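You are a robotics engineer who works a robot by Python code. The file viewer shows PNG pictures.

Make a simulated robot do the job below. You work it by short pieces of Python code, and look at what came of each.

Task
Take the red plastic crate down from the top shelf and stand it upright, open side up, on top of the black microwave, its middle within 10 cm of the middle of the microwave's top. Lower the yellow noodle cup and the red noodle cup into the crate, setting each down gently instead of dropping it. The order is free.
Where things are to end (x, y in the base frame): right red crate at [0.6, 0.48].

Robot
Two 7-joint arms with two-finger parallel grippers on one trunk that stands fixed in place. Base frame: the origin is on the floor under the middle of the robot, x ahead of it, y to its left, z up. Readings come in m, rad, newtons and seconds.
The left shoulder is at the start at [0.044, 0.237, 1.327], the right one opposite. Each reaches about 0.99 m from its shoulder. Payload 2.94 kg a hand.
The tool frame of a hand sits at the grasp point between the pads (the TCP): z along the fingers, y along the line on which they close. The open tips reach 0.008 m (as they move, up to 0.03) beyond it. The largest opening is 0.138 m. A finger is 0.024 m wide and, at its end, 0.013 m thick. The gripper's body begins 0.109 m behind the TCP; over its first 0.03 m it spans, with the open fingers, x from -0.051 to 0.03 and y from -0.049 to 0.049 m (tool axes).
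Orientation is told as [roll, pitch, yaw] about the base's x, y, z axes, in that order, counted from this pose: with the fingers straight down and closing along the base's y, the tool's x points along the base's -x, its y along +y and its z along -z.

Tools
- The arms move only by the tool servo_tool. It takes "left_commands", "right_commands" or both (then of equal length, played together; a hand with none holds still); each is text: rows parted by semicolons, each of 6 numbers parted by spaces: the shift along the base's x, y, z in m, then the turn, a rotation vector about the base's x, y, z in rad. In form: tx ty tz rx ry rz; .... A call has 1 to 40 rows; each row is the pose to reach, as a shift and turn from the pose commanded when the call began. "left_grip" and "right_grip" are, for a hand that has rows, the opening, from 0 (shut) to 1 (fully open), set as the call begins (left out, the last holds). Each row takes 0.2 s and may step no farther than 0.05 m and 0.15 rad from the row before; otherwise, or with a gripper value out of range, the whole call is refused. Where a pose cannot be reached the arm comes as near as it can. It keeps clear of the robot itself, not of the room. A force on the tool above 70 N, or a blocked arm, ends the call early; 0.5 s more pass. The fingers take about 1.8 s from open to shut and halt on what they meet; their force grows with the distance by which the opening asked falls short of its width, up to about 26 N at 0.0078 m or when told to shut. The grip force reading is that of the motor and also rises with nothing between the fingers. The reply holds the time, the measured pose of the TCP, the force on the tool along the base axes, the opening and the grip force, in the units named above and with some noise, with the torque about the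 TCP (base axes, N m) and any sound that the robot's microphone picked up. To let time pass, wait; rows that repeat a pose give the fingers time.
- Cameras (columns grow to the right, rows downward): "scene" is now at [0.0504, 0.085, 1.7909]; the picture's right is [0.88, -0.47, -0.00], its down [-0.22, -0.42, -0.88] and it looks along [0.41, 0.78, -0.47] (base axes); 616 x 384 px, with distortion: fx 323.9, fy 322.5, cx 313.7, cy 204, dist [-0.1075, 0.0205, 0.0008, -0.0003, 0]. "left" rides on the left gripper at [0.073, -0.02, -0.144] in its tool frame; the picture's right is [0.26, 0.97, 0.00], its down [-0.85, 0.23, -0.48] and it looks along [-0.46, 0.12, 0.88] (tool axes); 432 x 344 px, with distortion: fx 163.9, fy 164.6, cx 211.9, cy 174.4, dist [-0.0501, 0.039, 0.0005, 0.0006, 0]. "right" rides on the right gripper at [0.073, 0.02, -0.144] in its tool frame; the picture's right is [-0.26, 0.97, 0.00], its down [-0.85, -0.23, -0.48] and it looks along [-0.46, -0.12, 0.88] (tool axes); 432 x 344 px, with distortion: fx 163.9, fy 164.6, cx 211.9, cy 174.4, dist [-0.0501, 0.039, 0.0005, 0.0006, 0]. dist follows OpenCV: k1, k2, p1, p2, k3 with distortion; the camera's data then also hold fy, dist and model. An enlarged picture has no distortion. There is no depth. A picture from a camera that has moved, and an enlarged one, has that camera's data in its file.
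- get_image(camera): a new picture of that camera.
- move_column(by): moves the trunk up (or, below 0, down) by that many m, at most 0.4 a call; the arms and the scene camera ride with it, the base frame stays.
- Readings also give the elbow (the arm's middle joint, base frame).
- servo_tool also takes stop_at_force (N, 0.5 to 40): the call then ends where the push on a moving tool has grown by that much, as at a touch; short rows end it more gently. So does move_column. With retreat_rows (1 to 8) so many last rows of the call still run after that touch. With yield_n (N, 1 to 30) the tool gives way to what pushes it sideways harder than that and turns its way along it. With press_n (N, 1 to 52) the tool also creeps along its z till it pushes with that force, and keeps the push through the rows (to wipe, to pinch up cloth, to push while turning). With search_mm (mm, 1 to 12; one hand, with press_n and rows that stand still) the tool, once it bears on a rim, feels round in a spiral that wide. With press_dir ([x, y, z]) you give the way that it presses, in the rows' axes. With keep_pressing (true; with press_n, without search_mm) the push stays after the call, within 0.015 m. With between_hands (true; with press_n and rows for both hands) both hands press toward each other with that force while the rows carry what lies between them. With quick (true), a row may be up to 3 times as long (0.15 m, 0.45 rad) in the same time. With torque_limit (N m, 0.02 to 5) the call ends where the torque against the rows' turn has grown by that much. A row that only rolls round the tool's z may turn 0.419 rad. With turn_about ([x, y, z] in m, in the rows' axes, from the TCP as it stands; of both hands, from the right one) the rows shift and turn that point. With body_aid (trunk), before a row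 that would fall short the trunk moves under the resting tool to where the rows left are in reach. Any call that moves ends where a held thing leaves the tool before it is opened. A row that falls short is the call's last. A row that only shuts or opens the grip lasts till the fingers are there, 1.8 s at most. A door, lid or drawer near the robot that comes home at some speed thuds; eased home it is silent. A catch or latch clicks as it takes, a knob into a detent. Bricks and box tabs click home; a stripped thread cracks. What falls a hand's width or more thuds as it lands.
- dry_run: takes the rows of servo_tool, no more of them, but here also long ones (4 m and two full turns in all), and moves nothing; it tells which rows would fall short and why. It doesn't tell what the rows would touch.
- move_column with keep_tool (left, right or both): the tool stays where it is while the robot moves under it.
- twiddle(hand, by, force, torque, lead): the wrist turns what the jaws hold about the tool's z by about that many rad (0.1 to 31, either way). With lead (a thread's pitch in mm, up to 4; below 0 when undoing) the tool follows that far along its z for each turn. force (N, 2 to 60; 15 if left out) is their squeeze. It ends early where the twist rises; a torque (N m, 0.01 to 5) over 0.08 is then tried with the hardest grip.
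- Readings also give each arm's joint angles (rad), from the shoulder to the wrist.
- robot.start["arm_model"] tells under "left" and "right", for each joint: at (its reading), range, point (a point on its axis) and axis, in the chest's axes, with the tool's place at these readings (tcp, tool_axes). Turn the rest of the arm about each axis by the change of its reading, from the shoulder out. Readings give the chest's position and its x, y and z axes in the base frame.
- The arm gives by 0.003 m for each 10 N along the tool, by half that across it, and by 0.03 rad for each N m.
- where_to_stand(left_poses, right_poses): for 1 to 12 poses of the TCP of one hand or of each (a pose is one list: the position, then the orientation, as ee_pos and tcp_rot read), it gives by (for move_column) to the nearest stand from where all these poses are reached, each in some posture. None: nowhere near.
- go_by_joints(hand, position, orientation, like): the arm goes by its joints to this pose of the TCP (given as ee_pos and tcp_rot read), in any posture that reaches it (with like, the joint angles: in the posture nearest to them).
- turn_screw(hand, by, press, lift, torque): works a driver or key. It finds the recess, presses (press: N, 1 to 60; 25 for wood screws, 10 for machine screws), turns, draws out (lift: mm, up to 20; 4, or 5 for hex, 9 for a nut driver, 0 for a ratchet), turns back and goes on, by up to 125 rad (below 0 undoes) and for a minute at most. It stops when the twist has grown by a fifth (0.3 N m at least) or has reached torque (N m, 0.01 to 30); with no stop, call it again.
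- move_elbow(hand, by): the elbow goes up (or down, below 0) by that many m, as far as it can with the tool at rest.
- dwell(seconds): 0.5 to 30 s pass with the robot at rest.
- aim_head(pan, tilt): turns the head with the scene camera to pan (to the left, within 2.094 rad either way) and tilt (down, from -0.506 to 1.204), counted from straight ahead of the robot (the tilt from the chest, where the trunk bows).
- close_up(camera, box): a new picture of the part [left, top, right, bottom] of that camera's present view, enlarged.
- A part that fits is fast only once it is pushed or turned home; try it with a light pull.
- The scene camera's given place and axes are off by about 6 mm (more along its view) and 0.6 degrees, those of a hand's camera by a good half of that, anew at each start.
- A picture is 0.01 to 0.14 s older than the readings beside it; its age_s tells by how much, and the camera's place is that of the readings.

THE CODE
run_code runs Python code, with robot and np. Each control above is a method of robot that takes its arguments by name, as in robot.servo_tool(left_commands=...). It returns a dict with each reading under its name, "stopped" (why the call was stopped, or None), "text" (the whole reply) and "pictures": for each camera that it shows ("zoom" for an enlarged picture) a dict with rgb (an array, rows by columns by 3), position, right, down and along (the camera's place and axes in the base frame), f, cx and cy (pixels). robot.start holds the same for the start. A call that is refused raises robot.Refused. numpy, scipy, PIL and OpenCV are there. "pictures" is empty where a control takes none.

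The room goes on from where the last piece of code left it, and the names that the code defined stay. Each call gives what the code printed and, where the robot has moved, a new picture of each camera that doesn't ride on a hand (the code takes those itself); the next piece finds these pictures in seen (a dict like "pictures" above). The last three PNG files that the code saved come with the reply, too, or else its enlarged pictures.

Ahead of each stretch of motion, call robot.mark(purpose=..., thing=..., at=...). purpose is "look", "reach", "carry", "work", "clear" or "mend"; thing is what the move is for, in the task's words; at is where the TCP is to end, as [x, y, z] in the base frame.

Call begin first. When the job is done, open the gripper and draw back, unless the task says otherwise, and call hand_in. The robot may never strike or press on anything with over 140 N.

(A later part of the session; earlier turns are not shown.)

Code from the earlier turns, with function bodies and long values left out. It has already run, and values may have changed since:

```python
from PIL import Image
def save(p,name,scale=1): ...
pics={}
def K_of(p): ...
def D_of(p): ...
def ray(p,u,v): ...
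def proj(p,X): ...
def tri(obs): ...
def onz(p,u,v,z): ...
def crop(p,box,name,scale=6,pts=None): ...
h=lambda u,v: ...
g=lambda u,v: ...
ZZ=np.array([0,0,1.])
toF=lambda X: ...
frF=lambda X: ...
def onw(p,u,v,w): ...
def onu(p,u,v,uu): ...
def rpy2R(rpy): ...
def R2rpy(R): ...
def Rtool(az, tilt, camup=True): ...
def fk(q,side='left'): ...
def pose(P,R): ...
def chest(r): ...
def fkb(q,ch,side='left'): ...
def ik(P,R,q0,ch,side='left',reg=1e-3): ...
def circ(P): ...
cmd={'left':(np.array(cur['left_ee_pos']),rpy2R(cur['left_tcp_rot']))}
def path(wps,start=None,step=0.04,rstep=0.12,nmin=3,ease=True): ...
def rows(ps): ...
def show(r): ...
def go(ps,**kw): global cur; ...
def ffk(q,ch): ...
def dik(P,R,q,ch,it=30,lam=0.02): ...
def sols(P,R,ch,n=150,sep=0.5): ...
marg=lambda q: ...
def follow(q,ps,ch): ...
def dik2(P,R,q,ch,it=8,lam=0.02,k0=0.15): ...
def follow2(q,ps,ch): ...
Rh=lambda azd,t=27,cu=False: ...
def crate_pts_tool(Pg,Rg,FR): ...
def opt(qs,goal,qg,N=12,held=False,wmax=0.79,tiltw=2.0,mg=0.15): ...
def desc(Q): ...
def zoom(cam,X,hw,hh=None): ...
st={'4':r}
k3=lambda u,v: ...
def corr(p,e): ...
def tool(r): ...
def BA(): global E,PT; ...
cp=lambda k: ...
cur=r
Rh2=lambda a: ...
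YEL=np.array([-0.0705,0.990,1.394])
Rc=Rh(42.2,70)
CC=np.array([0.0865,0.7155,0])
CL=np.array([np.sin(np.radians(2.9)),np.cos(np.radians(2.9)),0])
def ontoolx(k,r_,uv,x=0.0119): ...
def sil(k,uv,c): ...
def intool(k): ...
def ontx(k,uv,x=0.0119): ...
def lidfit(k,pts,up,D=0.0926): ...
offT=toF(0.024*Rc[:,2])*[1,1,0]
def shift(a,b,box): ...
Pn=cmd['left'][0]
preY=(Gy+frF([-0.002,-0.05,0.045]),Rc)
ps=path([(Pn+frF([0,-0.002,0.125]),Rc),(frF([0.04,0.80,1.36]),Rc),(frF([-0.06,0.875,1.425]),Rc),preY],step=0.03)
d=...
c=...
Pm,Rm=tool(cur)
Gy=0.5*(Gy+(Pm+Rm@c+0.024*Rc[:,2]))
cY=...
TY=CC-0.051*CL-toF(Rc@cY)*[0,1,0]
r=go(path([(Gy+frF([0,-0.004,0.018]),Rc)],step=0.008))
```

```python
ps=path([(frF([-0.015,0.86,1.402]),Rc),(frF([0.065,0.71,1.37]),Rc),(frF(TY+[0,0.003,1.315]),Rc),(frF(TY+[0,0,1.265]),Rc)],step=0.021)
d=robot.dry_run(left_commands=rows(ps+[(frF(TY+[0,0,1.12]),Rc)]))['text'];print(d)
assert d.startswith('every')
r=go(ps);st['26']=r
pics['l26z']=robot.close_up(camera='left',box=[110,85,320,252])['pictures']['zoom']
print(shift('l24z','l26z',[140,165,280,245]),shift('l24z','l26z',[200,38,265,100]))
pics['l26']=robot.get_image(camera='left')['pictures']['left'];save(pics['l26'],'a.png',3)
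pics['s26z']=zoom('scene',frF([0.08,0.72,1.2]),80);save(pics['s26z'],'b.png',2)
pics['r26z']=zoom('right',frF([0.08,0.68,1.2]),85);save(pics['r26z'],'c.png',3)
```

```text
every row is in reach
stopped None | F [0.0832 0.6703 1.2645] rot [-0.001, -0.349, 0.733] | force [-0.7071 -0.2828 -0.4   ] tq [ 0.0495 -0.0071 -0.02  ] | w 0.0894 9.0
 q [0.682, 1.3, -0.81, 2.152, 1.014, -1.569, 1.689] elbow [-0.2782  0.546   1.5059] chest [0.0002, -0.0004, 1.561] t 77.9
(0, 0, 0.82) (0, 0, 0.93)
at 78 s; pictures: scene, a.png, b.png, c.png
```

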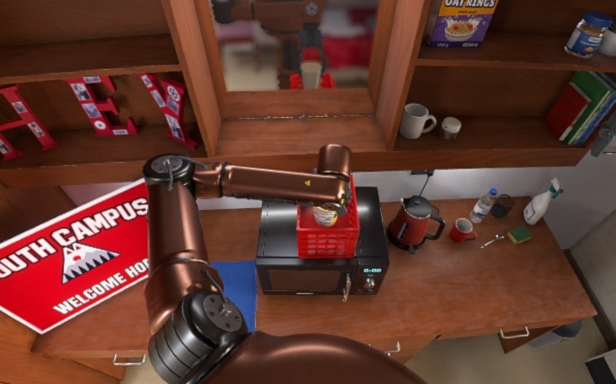

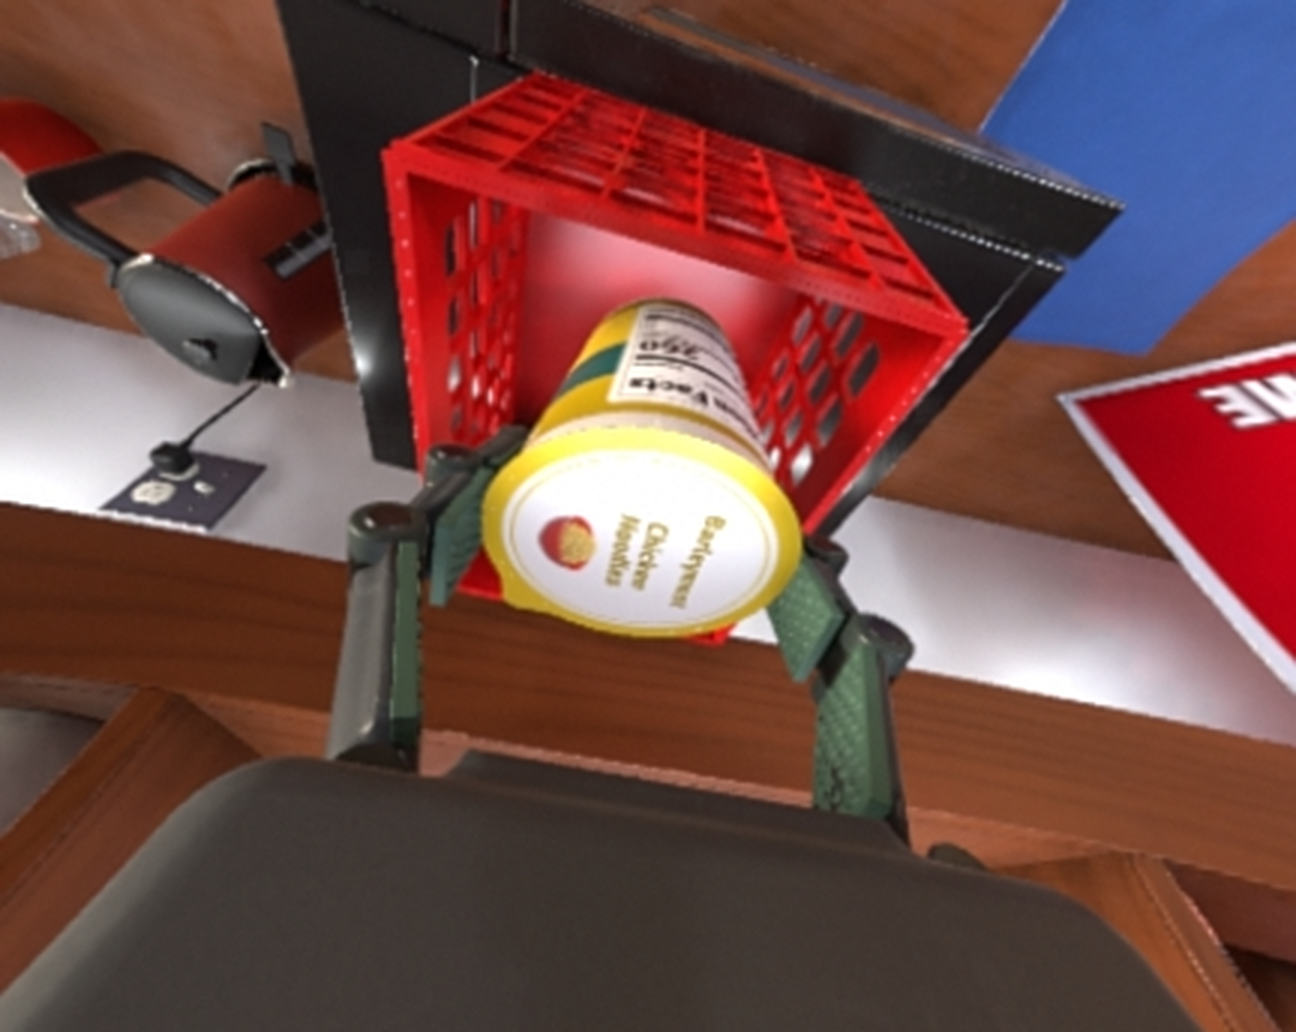

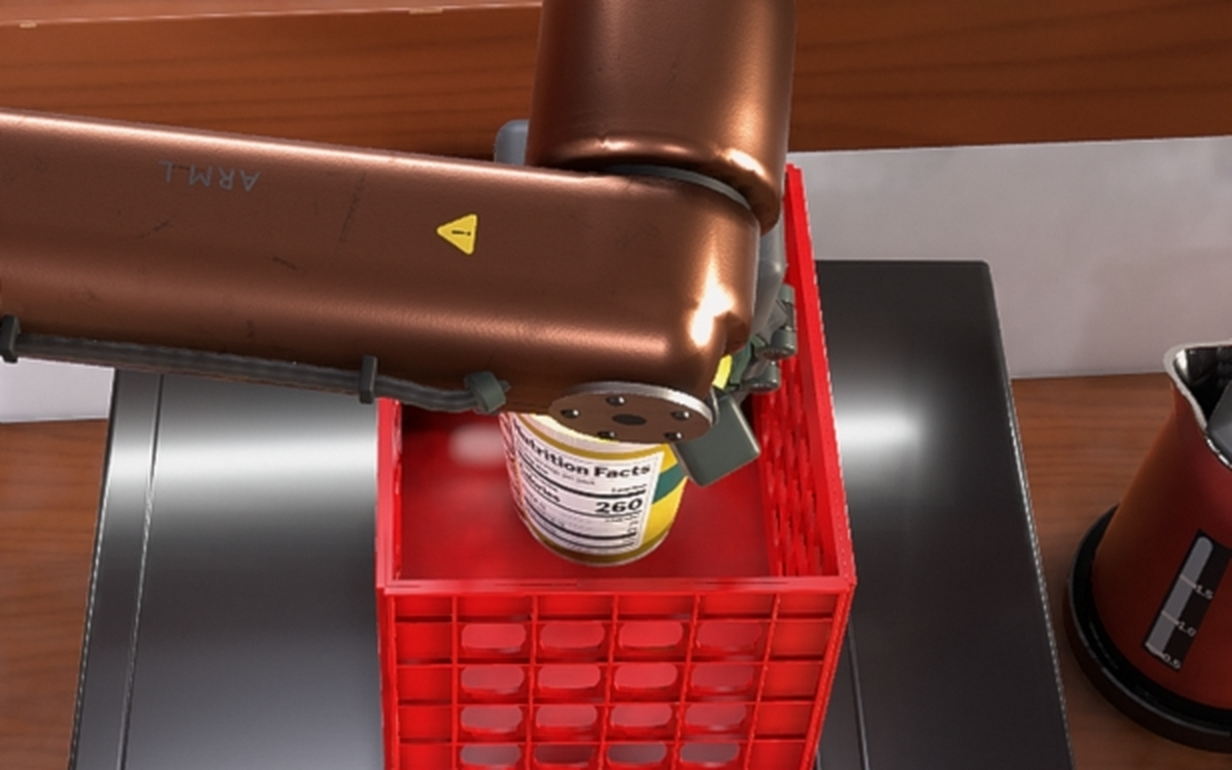

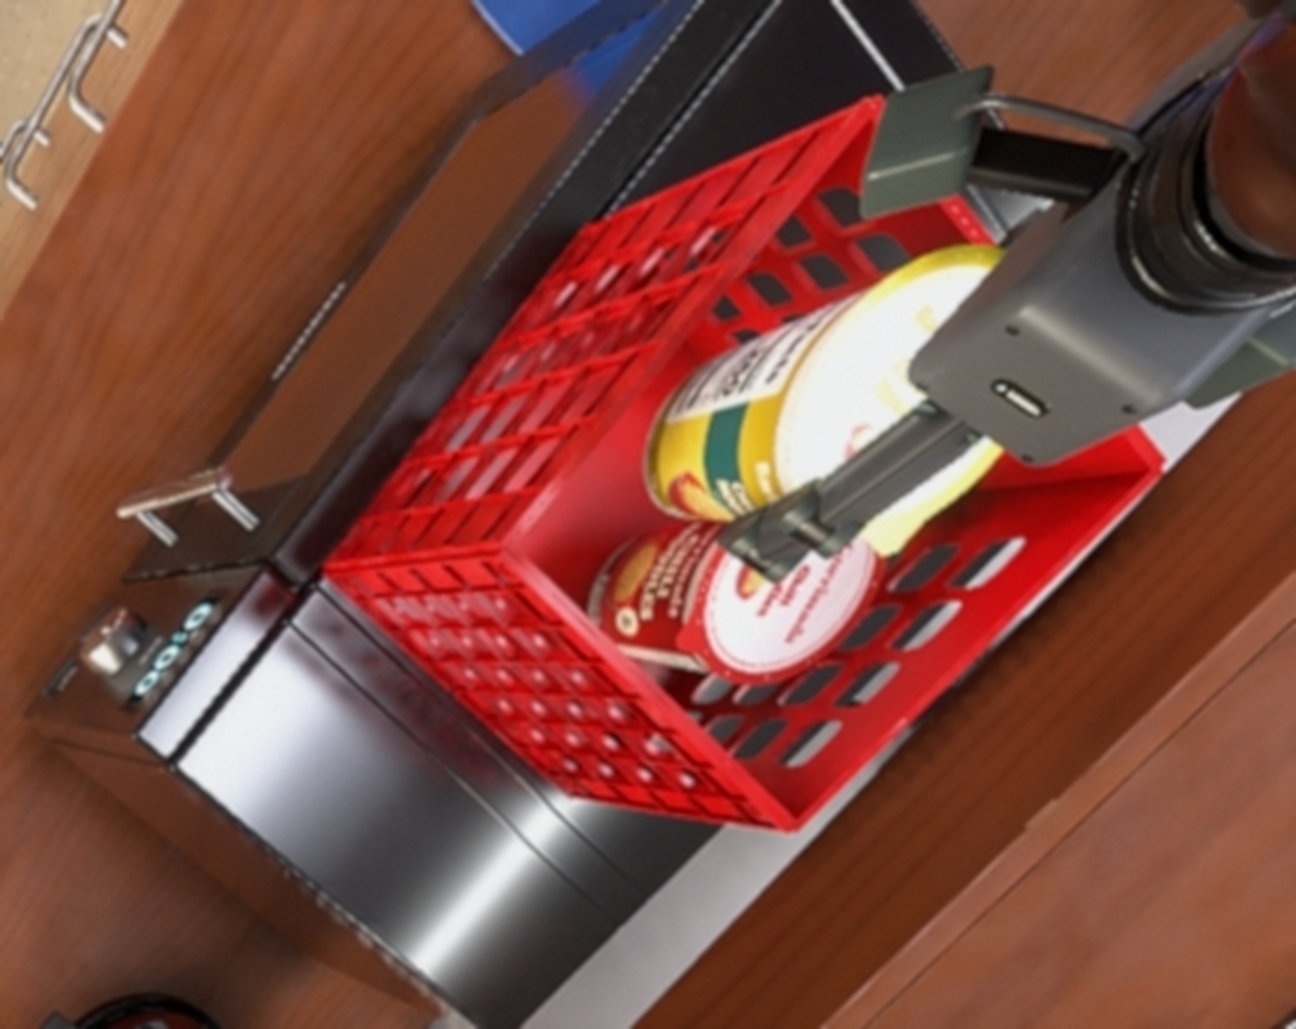

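```python
print('near inner rim',[toF(onz(cp('l26'),*k3(*q),1.2105)) for q in [(409,172),(941,335)]],'cup',toF(tool(cur)[0]+Rc@cY))
TY2=TY+[0.0005,0.0005,0]
r=go(path([(frF(TY2+[0,0,1.145]),Rc)],step=0.018))
r=go(path([(frF(TY2+[0,0,1.122]),Rc)],step=0.0015,ease=False),stop_at_force=3.0);st['27']=r
pics['l27z']=robot.close_up(camera='left',box=[110,85,320,252])['pictures']['zoom']
print(shift('l24z','l27z',[140,165,280,245]),shift('l24z','l27z',[200,38,265,100]))
pics['l27']=robot.get_image(camera='left')['pictures']['left'];save(pics['l27'],'a.png',2)
pics['r27z']=zoom('right',frF([0.08,0.68,1.2]),85);save(pics['r27z'],'c.png',3)
```

```text
near inner rim [array([0.1706, 0.6026, 1.2105]), array([-0.005 ,  0.6108,  1.2105])] cup [0.0828 0.6638 1.2867]
stopped None | F [0.0835 0.6698 1.1456] rot [-0.001, -0.349, 0.733] | force [-0.1414 -0.2828 -1.5   ] tq [ 0.0283 -0.0141  0.    ] | w 0.0894 8.3
 q [0.564, 1.175, -0.939, 2.011, 0.784, -1.412, 1.702] elbow [-0.2708  0.5327  1.4434] chest [0.0003, -0.0004, 1.5605] t 80.2
stopped stopped in row 16 (left hand): the force on the tool changed by as much as was asked; the commanded pose now lies on the row's line, as far along as the tool got | F [0.0849 0.6713 1.126 ] rot [-0.001, -0.346, 0.734] | force [-0.4243  0.1414 -1.2   ] tq [-0.0071 -0.0071 -0.02  ] | w 0.0894 8.4
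 q [0.546, 1.15, -0.951, 1.977, 0.754, -1.388, 1.696] elbow [-0.2672  0.5294  1.4337] chest [0.0004, -0.0003, 1.5605] t 83.8
(-134, 50, 0.35) (0, 0, 0.41)
at 84 s; pictures: scene, a.png, c.png
```

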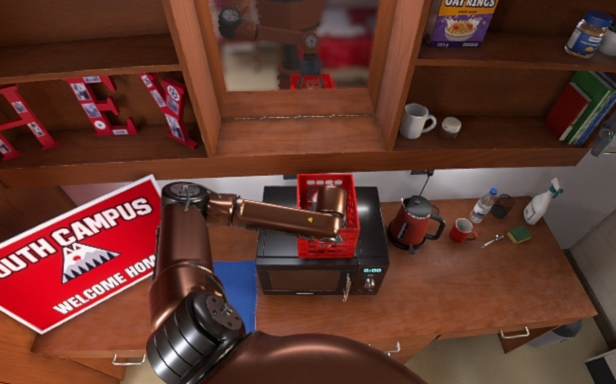

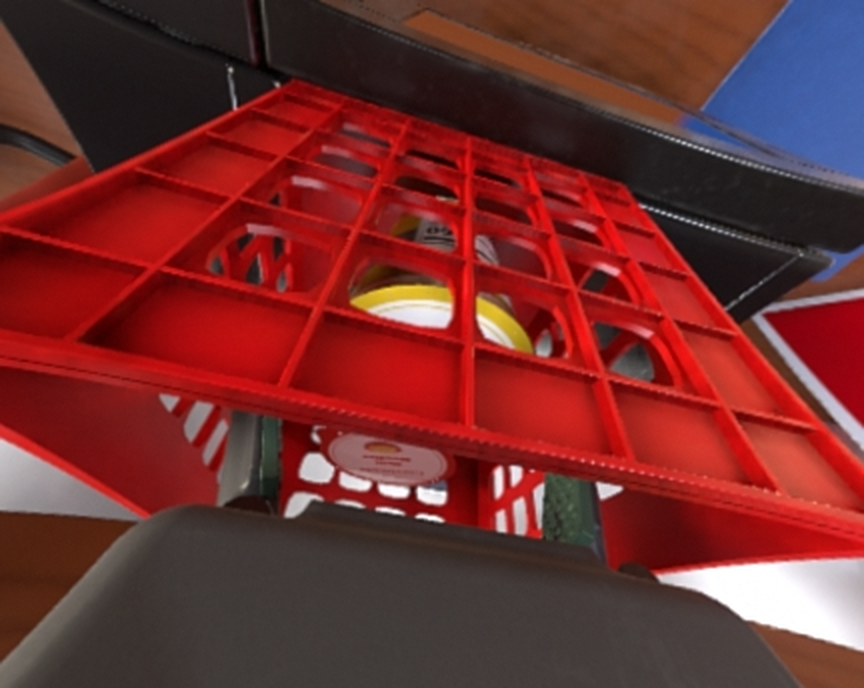

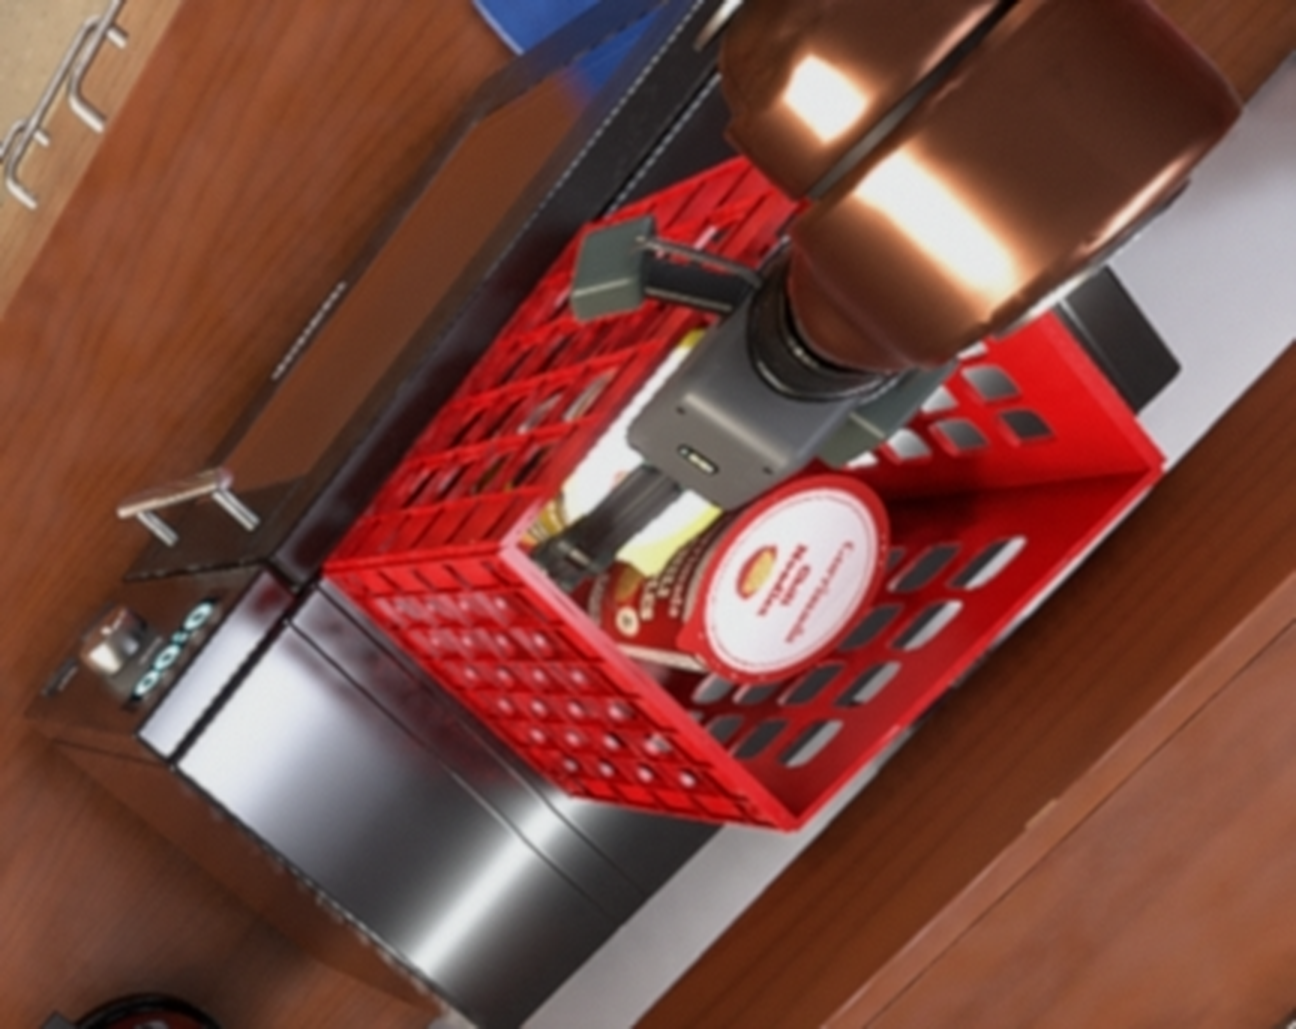

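```python
Pn=cmd['left'][0];cmd['left']=(Pn,Rc)
r=go([(Pn-[0,0,0.001],Rc)]);Pn=cmd['left'][0]
END=frF([-0.06,0.66,1.39])
robot.mark(purpose='clear',thing='yellow noodle cup',at=list(map(float,END)))
r=go([(Pn,Rc)],left_grip=0.108/0.138)
cmd['left']=(tool(r)[0],Rc);Pn=cmd['left'][0]
ps=path([(Pn+frF([0,0,0.06]),Rc),(Pn+frF([0,0,0.135]),Rc),(END,Rc)],step=0.028)
d=robot.dry_run(left_commands=rows(ps))['text'];print(d)
assert d.startswith('every')
r=go(ps)
pics['s28z']=zoom('scene',frF([0.08,0.72,1.15]),80);save(pics['s28z'],'a.png',2)
pics['r28z']=zoom('right',frF([0.08,0.68,1.2]),85);save(pics['r28z'],'b.png',3)
pics['l28']=robot.get_image(camera='left')['pictures']['left'];save(pics['l28'],'c.png',2)
```

```text
stopped None | F [0.0848 0.6708 1.1259] rot [-0.003, -0.35, 0.732] | force [0.6364 0.6364 2.5   ] tq [ 0.0071 -0.0071  0.    ] | w 0.0894 9.1
 q [0.545, 1.15, -0.951, 1.977, 0.75, -1.386, 1.698] elbow [-0.2698  0.5312  1.4366] chest [0.0001, -0.0006, 1.5605] t 84.7
stopped None | F [0.0824 0.672  1.1244] rot [-0.003, -0.35, 0.732] | force [ 0.0707  0.2121 -0.7   ] tq [0.0071 0.0071 0.01  ] | w 0.1073 0.0
 q [0.543, 1.15, -0.951, 1.976, 0.749, -1.382, 1.698] elbow [-0.27    0.5305  1.4326] chest [0.0002, -0.0004, 1.5605] t 85.8
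every row is in reach
stopped None | F [-0.0595  0.6584  1.3908] rot [-0.003, -0.35, 0.732] | force [ 0.1414 -0.5657 -0.2   ] tq [-0.0071 -0.0212  0.03  ] | w 0.1073 0.1
 q [0.487, 1.997, -0.557, 2.377, 1.466, -1.215, 1.546] elbow [-0.3922  0.4439  1.7148] chest [-0.0, -0.0003, 1.5606] t 89.4
at 89 s; pictures: scene, a.png, b.png, c.png
```

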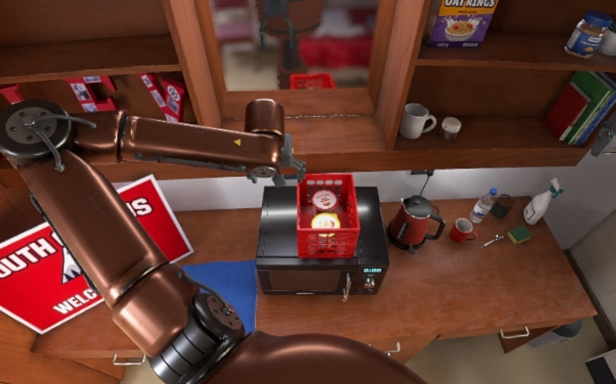

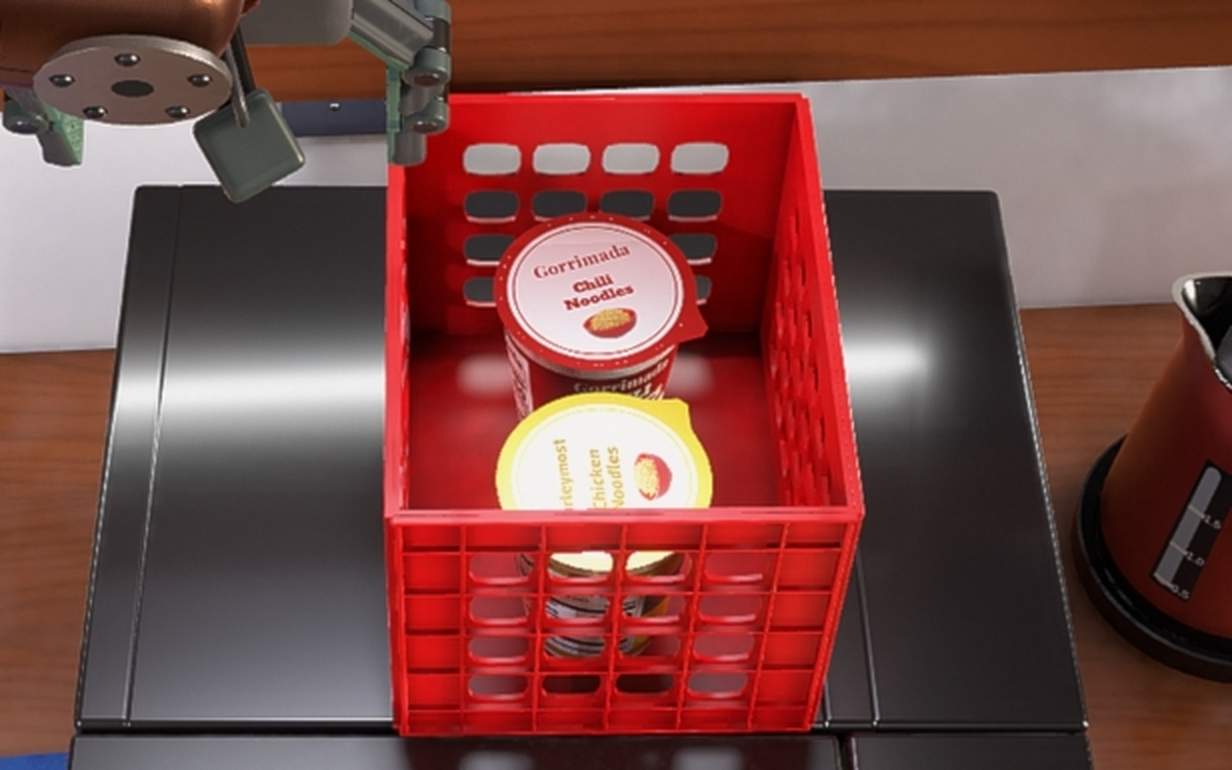

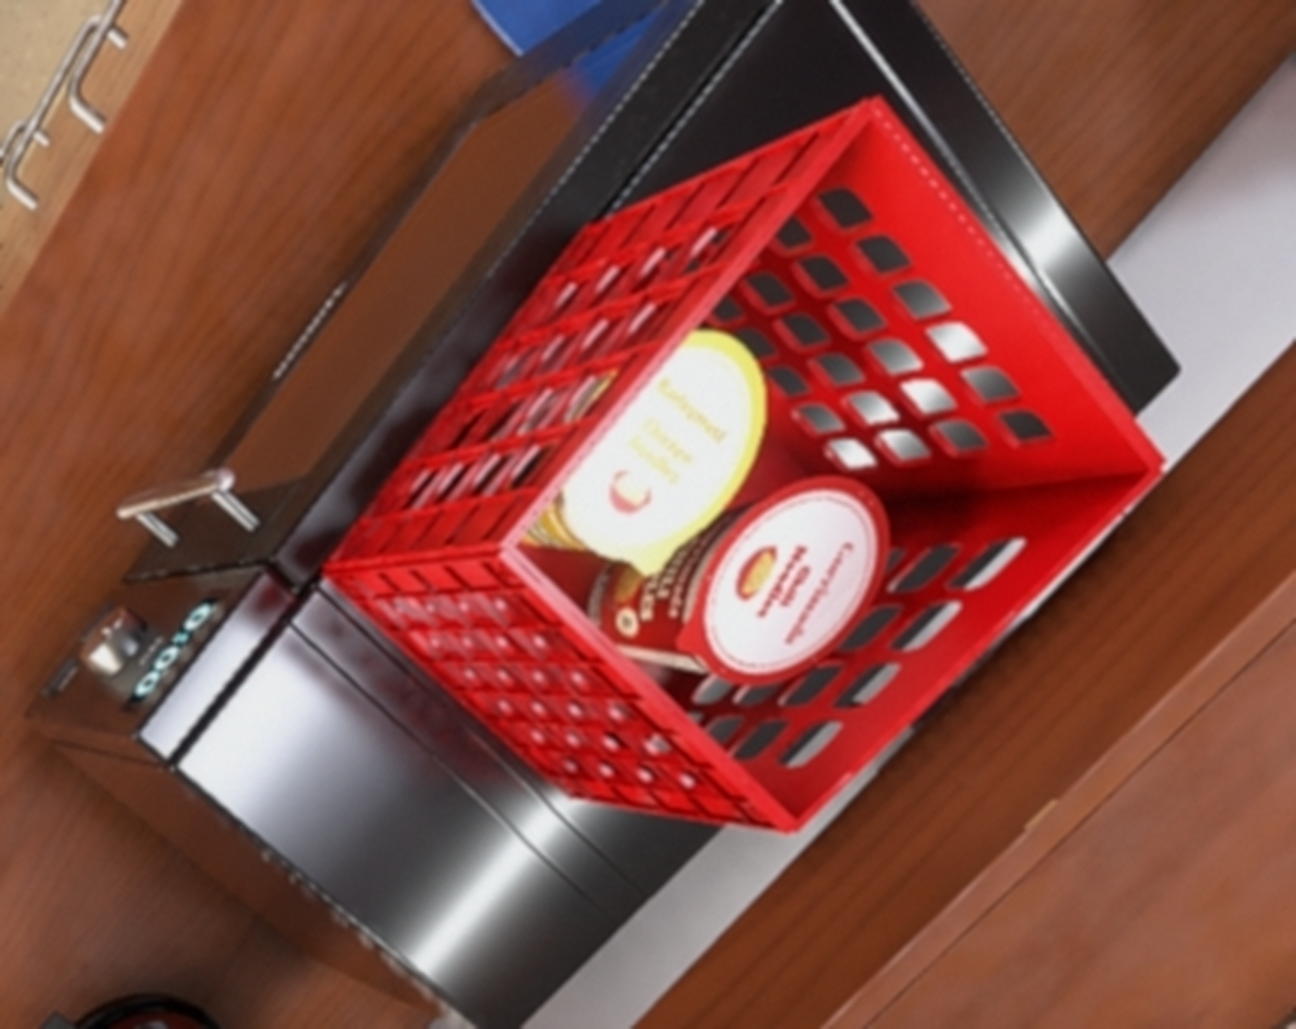

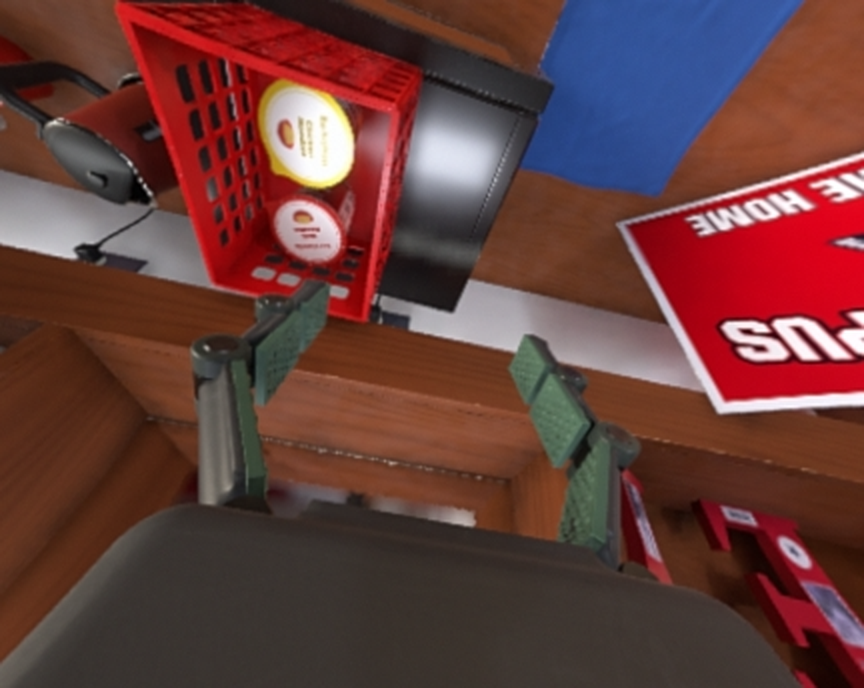

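Request:
hand_in()

```text
Handed in.
```

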